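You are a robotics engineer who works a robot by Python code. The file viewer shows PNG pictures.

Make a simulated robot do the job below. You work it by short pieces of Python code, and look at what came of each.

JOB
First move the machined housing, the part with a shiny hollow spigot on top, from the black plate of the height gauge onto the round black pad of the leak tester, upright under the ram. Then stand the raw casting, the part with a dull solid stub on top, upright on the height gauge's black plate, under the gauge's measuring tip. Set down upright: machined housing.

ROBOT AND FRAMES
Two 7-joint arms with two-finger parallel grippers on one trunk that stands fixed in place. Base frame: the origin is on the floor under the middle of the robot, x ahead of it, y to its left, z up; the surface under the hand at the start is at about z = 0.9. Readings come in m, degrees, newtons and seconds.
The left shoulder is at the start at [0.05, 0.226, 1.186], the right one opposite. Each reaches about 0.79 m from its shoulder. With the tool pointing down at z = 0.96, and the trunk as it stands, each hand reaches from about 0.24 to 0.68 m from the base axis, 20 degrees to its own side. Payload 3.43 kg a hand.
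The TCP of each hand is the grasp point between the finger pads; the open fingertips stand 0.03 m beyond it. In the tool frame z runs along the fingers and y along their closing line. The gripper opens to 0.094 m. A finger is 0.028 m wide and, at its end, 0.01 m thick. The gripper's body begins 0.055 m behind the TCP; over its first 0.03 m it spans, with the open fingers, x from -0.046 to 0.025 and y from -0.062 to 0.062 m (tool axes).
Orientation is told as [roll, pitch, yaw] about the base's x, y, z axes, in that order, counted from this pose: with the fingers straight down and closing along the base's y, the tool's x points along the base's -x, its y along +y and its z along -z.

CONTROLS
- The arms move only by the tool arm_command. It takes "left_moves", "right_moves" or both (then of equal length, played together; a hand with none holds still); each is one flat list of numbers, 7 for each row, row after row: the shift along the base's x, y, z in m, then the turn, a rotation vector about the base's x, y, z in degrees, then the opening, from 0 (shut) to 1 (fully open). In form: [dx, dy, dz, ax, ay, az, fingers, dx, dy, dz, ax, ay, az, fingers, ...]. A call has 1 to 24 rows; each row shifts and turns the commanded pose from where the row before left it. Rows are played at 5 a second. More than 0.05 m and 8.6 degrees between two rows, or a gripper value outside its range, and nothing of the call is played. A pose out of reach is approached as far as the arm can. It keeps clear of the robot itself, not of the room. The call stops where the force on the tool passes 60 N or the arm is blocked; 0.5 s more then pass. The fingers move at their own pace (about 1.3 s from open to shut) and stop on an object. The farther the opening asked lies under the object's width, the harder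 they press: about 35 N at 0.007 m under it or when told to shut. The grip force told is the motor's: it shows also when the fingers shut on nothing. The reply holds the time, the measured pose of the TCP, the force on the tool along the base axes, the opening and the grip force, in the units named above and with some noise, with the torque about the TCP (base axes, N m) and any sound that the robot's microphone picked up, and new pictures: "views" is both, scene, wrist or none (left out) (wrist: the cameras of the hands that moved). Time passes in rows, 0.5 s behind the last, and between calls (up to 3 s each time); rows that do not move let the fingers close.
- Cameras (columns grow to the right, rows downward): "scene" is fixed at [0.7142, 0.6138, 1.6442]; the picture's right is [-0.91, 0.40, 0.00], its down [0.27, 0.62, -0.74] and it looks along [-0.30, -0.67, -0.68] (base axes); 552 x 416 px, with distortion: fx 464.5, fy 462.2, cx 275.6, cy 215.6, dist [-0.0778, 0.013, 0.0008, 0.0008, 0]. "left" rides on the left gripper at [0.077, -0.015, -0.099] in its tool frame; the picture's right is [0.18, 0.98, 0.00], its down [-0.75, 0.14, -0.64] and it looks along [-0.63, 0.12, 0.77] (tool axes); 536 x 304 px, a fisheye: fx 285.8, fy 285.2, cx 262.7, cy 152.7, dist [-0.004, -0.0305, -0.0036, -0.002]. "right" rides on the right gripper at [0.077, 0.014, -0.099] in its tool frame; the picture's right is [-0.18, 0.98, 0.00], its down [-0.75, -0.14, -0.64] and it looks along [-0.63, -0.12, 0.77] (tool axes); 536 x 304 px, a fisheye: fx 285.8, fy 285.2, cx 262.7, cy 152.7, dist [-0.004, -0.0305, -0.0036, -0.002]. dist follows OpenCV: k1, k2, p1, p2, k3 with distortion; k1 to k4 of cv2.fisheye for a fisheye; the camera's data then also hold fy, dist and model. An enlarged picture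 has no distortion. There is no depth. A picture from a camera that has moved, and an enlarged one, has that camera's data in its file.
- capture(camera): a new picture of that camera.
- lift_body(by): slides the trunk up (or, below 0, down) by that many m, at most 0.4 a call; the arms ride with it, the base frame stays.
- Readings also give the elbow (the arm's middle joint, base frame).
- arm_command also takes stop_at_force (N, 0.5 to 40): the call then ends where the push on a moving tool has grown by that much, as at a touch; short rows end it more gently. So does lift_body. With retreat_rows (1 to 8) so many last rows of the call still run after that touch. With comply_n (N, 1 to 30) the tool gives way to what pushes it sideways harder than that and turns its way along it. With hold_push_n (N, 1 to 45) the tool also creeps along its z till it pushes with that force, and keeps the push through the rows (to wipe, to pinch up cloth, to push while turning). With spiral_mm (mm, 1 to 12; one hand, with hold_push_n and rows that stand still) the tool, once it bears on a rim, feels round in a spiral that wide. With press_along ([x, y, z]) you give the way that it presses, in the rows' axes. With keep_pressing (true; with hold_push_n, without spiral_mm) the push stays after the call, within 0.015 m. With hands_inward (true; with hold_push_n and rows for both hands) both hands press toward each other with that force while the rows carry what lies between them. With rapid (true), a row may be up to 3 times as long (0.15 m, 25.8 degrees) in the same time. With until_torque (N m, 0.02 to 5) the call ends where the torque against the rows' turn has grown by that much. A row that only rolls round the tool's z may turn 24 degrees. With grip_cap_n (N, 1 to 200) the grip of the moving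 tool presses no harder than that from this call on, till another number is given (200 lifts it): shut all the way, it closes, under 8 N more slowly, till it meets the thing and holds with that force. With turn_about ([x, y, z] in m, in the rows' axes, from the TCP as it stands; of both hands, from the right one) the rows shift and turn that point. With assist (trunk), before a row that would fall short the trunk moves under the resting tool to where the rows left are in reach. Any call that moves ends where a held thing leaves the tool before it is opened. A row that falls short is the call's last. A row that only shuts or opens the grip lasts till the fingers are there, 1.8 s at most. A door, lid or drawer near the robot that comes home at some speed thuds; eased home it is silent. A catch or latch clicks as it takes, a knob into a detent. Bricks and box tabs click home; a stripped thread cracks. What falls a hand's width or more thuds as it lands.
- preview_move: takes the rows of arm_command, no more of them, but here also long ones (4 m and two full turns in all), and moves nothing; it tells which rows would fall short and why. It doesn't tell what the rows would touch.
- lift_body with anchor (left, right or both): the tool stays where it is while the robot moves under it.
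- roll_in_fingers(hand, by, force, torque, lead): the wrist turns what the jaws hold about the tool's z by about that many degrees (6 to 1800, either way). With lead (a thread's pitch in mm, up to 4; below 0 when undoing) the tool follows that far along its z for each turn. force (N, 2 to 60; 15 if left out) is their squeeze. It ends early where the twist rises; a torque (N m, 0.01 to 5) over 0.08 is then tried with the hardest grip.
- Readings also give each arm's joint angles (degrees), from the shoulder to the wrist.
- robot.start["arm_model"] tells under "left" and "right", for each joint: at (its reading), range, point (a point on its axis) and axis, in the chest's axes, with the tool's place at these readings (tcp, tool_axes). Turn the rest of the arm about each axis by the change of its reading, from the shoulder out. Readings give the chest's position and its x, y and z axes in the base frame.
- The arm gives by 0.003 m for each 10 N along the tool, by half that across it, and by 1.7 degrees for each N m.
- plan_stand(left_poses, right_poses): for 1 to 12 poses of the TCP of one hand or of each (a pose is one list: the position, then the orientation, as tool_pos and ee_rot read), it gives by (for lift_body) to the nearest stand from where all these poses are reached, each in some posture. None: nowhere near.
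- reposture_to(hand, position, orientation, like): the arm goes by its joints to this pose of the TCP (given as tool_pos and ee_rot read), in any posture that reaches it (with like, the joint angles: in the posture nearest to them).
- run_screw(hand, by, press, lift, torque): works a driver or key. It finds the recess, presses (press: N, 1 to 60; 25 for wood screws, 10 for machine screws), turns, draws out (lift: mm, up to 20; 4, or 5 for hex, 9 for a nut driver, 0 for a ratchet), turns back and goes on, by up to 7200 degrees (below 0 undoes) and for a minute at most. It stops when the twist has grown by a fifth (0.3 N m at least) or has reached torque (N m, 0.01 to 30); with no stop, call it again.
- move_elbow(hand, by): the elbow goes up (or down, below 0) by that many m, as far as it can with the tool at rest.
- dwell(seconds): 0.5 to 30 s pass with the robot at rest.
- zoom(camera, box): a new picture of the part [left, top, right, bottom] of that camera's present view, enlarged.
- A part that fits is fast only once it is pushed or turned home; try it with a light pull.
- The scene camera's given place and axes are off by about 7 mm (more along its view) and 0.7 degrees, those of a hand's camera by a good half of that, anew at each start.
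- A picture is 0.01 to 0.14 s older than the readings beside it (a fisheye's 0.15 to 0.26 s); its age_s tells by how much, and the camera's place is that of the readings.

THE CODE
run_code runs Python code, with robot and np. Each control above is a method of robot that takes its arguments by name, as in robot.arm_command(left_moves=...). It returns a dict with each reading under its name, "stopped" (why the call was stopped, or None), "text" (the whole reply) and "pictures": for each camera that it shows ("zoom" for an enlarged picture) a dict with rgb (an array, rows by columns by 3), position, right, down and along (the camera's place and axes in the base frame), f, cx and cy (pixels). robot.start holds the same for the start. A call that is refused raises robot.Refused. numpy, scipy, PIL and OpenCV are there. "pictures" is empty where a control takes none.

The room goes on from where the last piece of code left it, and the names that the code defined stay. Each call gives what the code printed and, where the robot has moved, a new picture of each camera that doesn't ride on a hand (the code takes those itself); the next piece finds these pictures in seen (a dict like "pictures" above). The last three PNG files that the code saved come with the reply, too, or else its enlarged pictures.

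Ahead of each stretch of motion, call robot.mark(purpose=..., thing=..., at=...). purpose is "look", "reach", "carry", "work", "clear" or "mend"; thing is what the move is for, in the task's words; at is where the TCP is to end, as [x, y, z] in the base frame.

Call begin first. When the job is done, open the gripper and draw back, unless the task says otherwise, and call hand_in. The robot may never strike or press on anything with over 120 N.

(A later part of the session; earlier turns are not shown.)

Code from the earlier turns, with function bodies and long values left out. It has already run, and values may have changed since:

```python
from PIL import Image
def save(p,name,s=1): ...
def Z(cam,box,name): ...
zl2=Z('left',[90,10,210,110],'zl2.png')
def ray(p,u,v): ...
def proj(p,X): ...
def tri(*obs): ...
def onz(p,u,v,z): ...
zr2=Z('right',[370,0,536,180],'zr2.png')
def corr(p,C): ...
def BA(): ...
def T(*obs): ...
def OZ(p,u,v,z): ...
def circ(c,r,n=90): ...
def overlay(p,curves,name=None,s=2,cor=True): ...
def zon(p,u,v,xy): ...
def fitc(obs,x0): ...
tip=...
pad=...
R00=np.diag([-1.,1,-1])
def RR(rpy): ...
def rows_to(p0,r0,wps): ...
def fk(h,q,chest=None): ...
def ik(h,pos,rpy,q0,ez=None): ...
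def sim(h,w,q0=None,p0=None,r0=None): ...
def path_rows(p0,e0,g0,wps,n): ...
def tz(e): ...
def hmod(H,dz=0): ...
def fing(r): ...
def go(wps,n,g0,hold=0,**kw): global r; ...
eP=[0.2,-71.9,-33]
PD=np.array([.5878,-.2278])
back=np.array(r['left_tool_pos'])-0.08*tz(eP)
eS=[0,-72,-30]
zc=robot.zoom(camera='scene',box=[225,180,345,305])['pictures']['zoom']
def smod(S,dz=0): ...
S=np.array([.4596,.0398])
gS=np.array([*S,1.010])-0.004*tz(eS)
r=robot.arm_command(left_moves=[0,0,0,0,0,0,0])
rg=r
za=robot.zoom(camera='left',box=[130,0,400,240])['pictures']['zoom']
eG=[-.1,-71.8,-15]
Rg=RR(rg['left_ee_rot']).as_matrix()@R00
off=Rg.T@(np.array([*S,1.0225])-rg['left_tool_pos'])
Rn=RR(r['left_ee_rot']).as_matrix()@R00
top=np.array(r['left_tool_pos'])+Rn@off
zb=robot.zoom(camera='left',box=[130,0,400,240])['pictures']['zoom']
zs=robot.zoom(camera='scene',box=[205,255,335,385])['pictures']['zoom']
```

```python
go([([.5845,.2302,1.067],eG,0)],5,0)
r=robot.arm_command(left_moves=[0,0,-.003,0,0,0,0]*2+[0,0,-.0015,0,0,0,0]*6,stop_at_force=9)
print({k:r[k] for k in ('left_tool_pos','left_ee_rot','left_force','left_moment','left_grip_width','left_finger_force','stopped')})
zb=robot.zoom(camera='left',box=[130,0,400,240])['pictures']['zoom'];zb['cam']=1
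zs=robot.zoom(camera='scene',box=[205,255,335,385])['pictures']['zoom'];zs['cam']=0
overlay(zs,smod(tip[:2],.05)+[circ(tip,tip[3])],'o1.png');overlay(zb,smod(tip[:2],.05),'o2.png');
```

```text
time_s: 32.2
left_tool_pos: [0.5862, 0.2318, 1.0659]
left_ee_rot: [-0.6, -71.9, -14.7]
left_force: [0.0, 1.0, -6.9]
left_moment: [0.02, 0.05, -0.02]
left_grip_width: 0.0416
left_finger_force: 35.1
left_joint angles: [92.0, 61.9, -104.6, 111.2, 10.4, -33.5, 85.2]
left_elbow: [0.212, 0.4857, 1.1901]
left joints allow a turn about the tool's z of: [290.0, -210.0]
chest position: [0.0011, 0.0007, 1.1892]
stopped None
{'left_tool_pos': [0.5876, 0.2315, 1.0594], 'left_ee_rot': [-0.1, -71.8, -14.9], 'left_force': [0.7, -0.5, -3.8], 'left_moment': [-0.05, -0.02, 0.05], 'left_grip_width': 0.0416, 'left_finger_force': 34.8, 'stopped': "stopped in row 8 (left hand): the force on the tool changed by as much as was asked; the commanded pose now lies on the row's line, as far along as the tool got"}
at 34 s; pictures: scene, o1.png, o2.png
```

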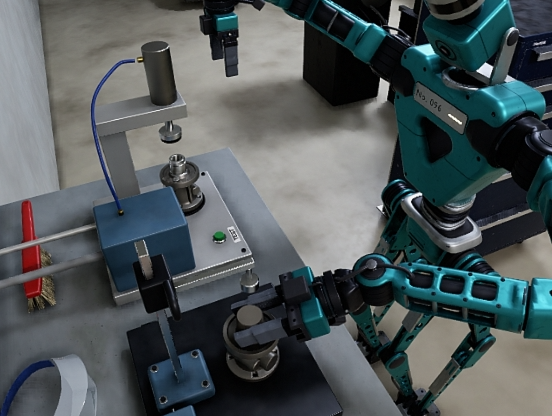

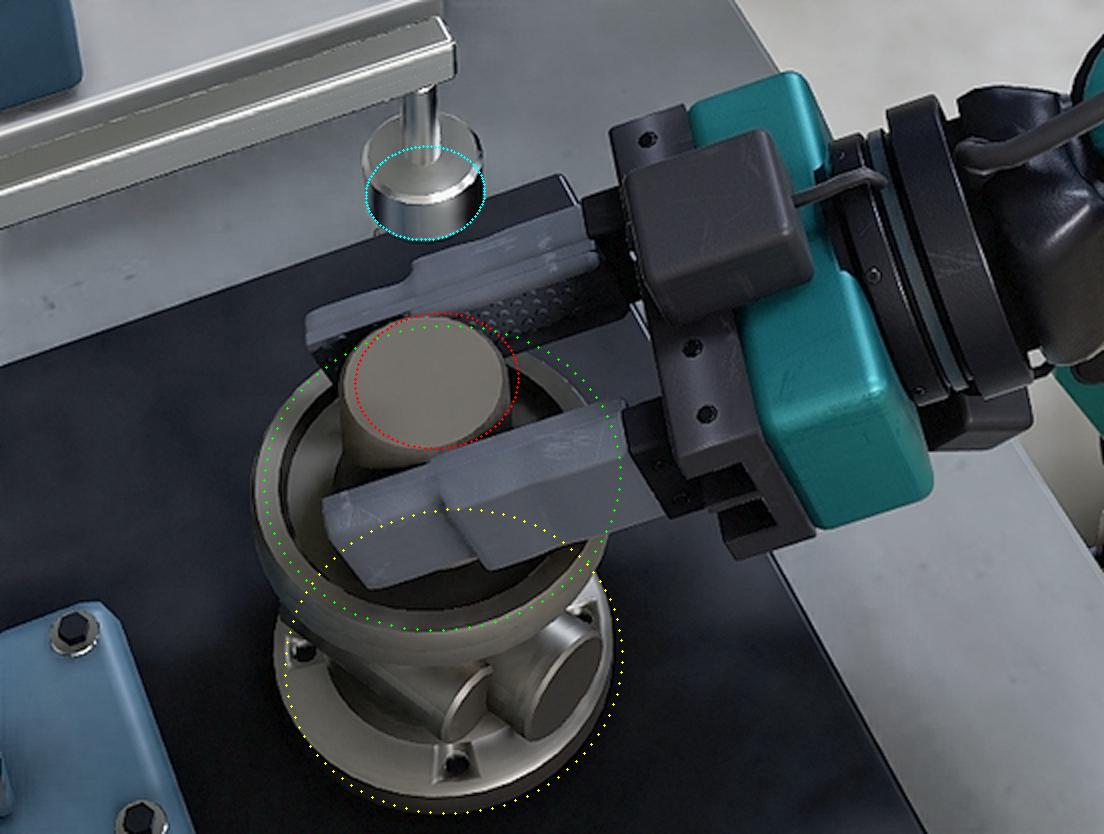

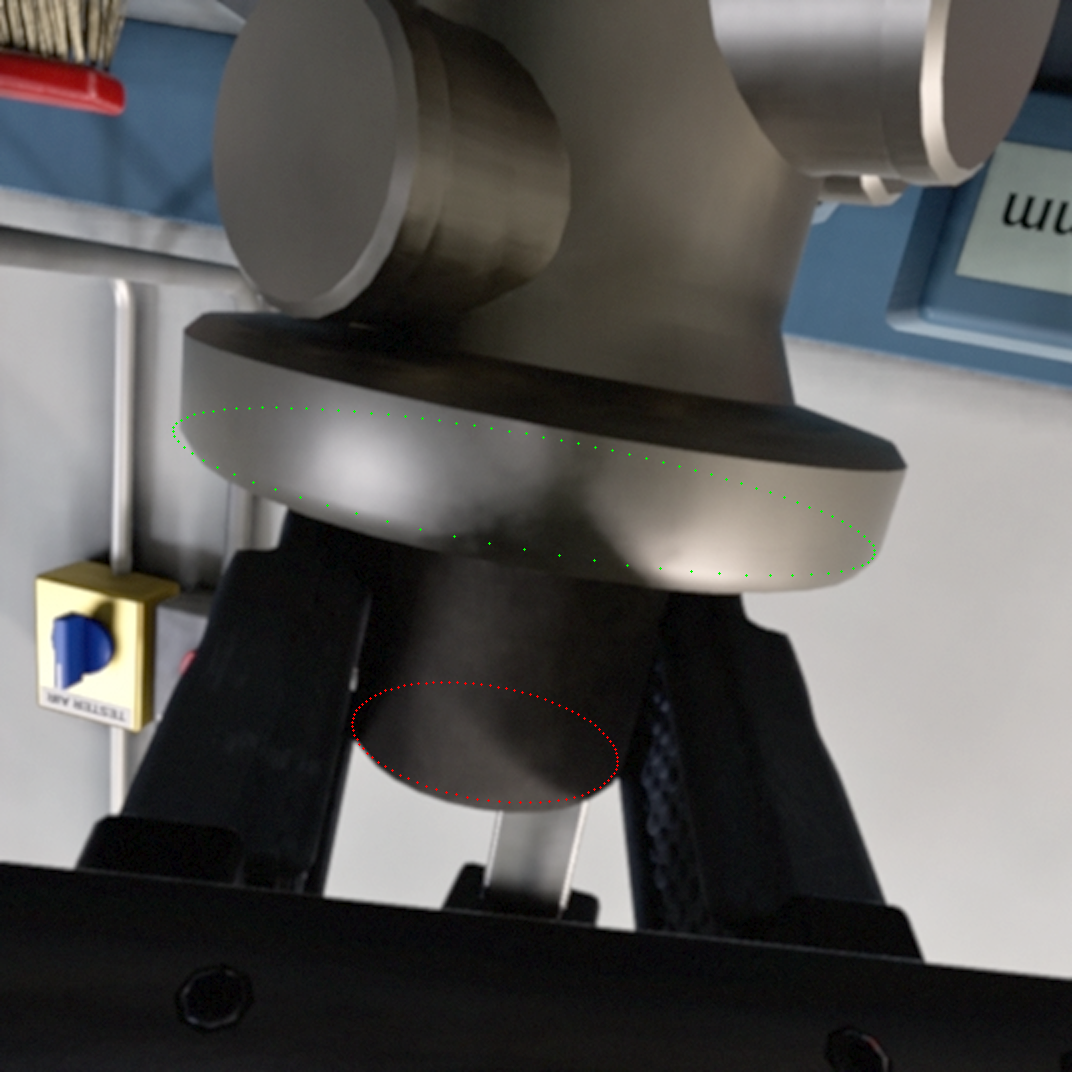

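```python
r=robot.arm_command(left_moves=[0,0,-.001,0,0,0,0, 0,0,0,0,0,0,1])
print({k:r[k] for k in ('left_tool_pos','left_force','left_grip_width','stopped')})
assert r['left_grip_width']>0.085
back=np.array(r['left_tool_pos'])-0.14*tz(eG)
robot.mark(purpose='clear',thing='raw casting',at=[float(x) for x in back])
go([(back,eG,1)],8,1)
zs=robot.zoom(camera='scene',box=[190,255,320,390])['pictures']['zoom'];zs['cam']=0
overlay(zs,smod(tip[:2],.05)+[circ(tip,tip[3])],'o1.png')
zp=robot.zoom(camera='scene',box=[135,110,245,220])['pictures']['zoom'];zp['cam']=0
overlay(zp,hmod(PD,-.013),'o2.png')
L2=robot.capture(camera='left')['pictures']['left'];L2['cam']=1
overlay(L2,smod(tip[:2],.05)[:2]+[circ(tip,tip[3])],'o3.png');
```

```text
{'left_tool_pos': [0.5857, 0.2316, 1.0574], 'left_force': [0.2, -0.3, 0.5], 'left_grip_width': 0.0939, 'stopped': None}
time_s: 37.7
left_tool_pos: [0.4598, 0.2669, 1.1016]
left_ee_rot: [-0.1, -71.8, -15.4]
left_force: [-0.5, 1.0, 0.5]
left_moment: [0.04, 0.0, -0.04]
left_grip_width: 0.0939
left_finger_force: 0.0
left_joint angles: [94.3, 87.5, -101.4, 137.8, 18.9, -36.8, 73.2]
left_elbow: [0.084, 0.5277, 1.1869]
left joints allow a turn about the tool's z of: [240.0, -100.0]
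chest position: [0.0002, 0.0001, 1.1883]
stopped None
at 38 s; pictures: scene, o1.png, o2.png, o3.png
```

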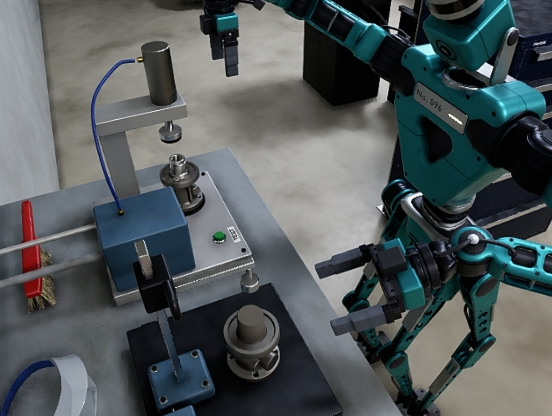

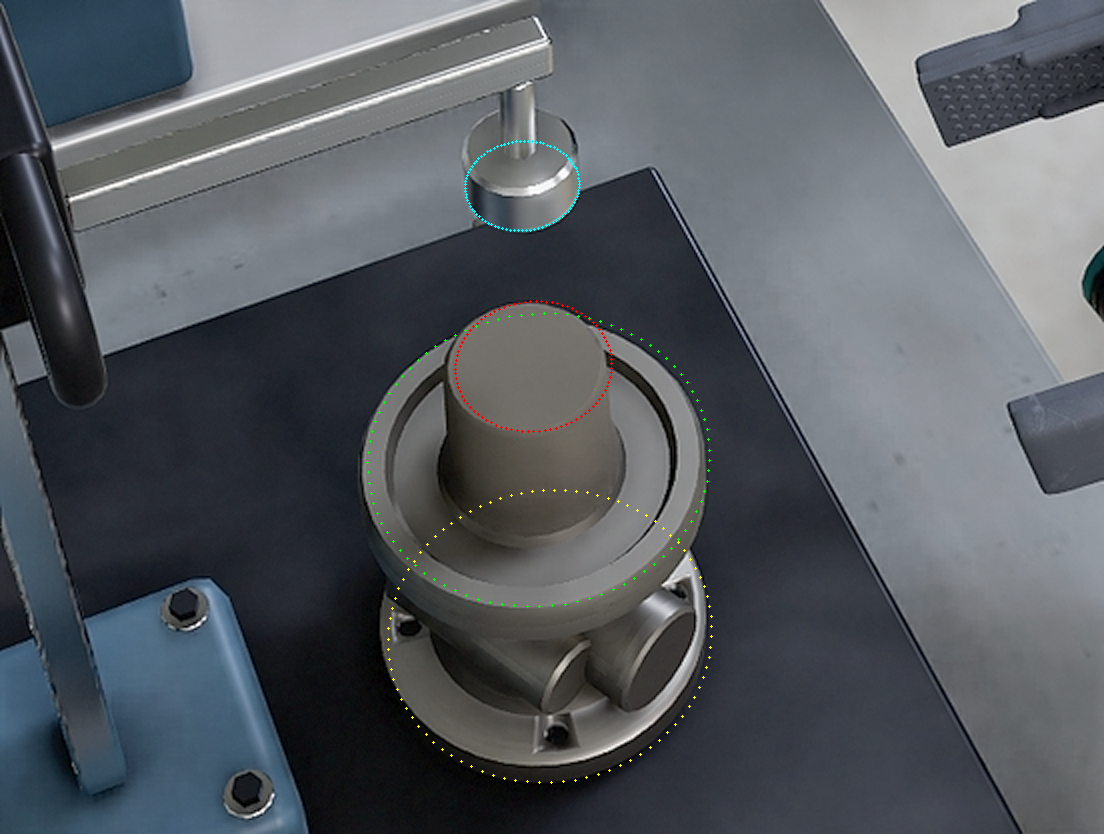

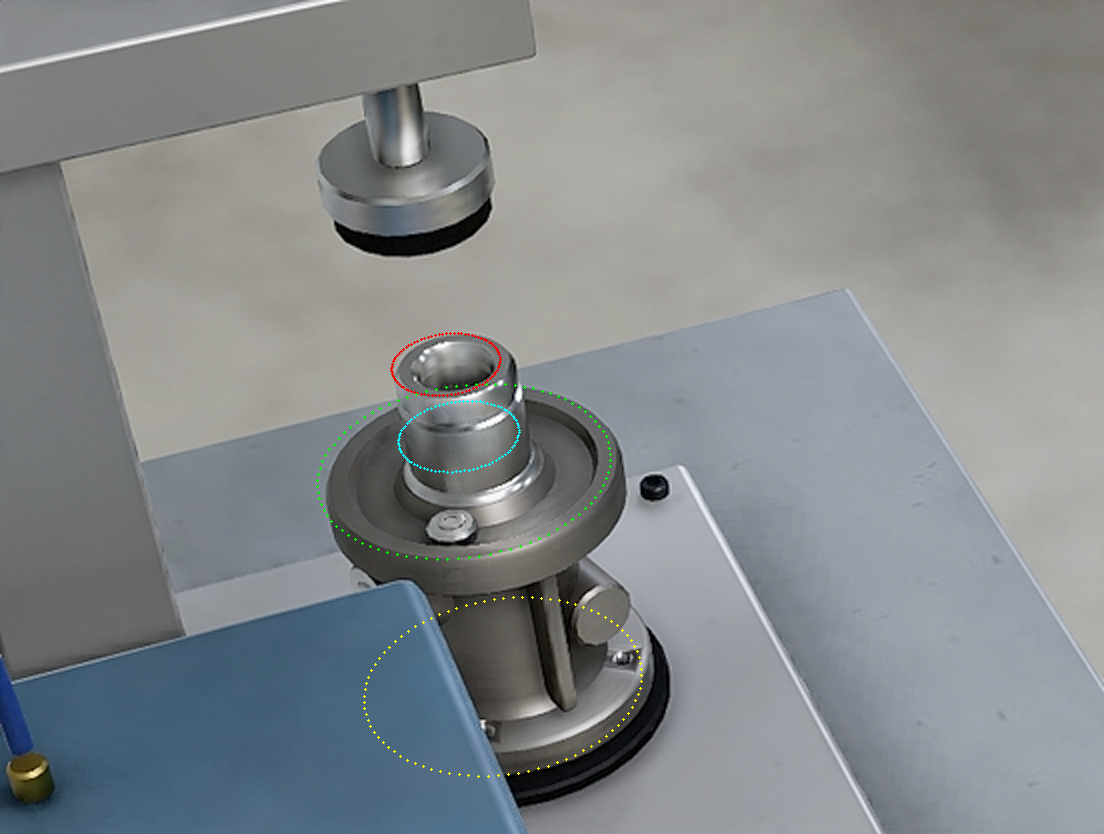

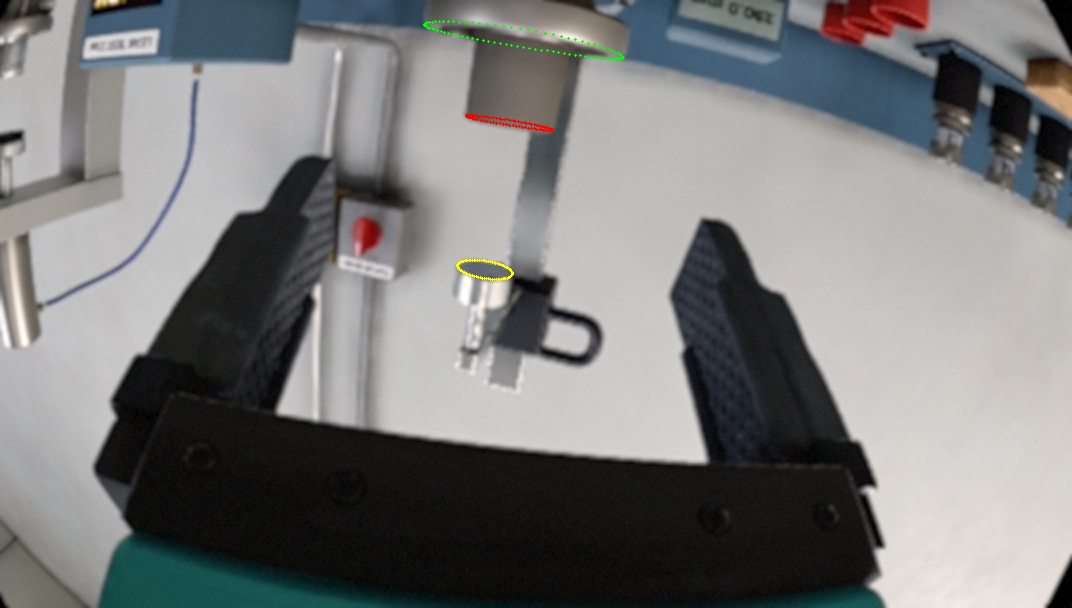

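Request:
hand_in()

```text
Handed in.
```

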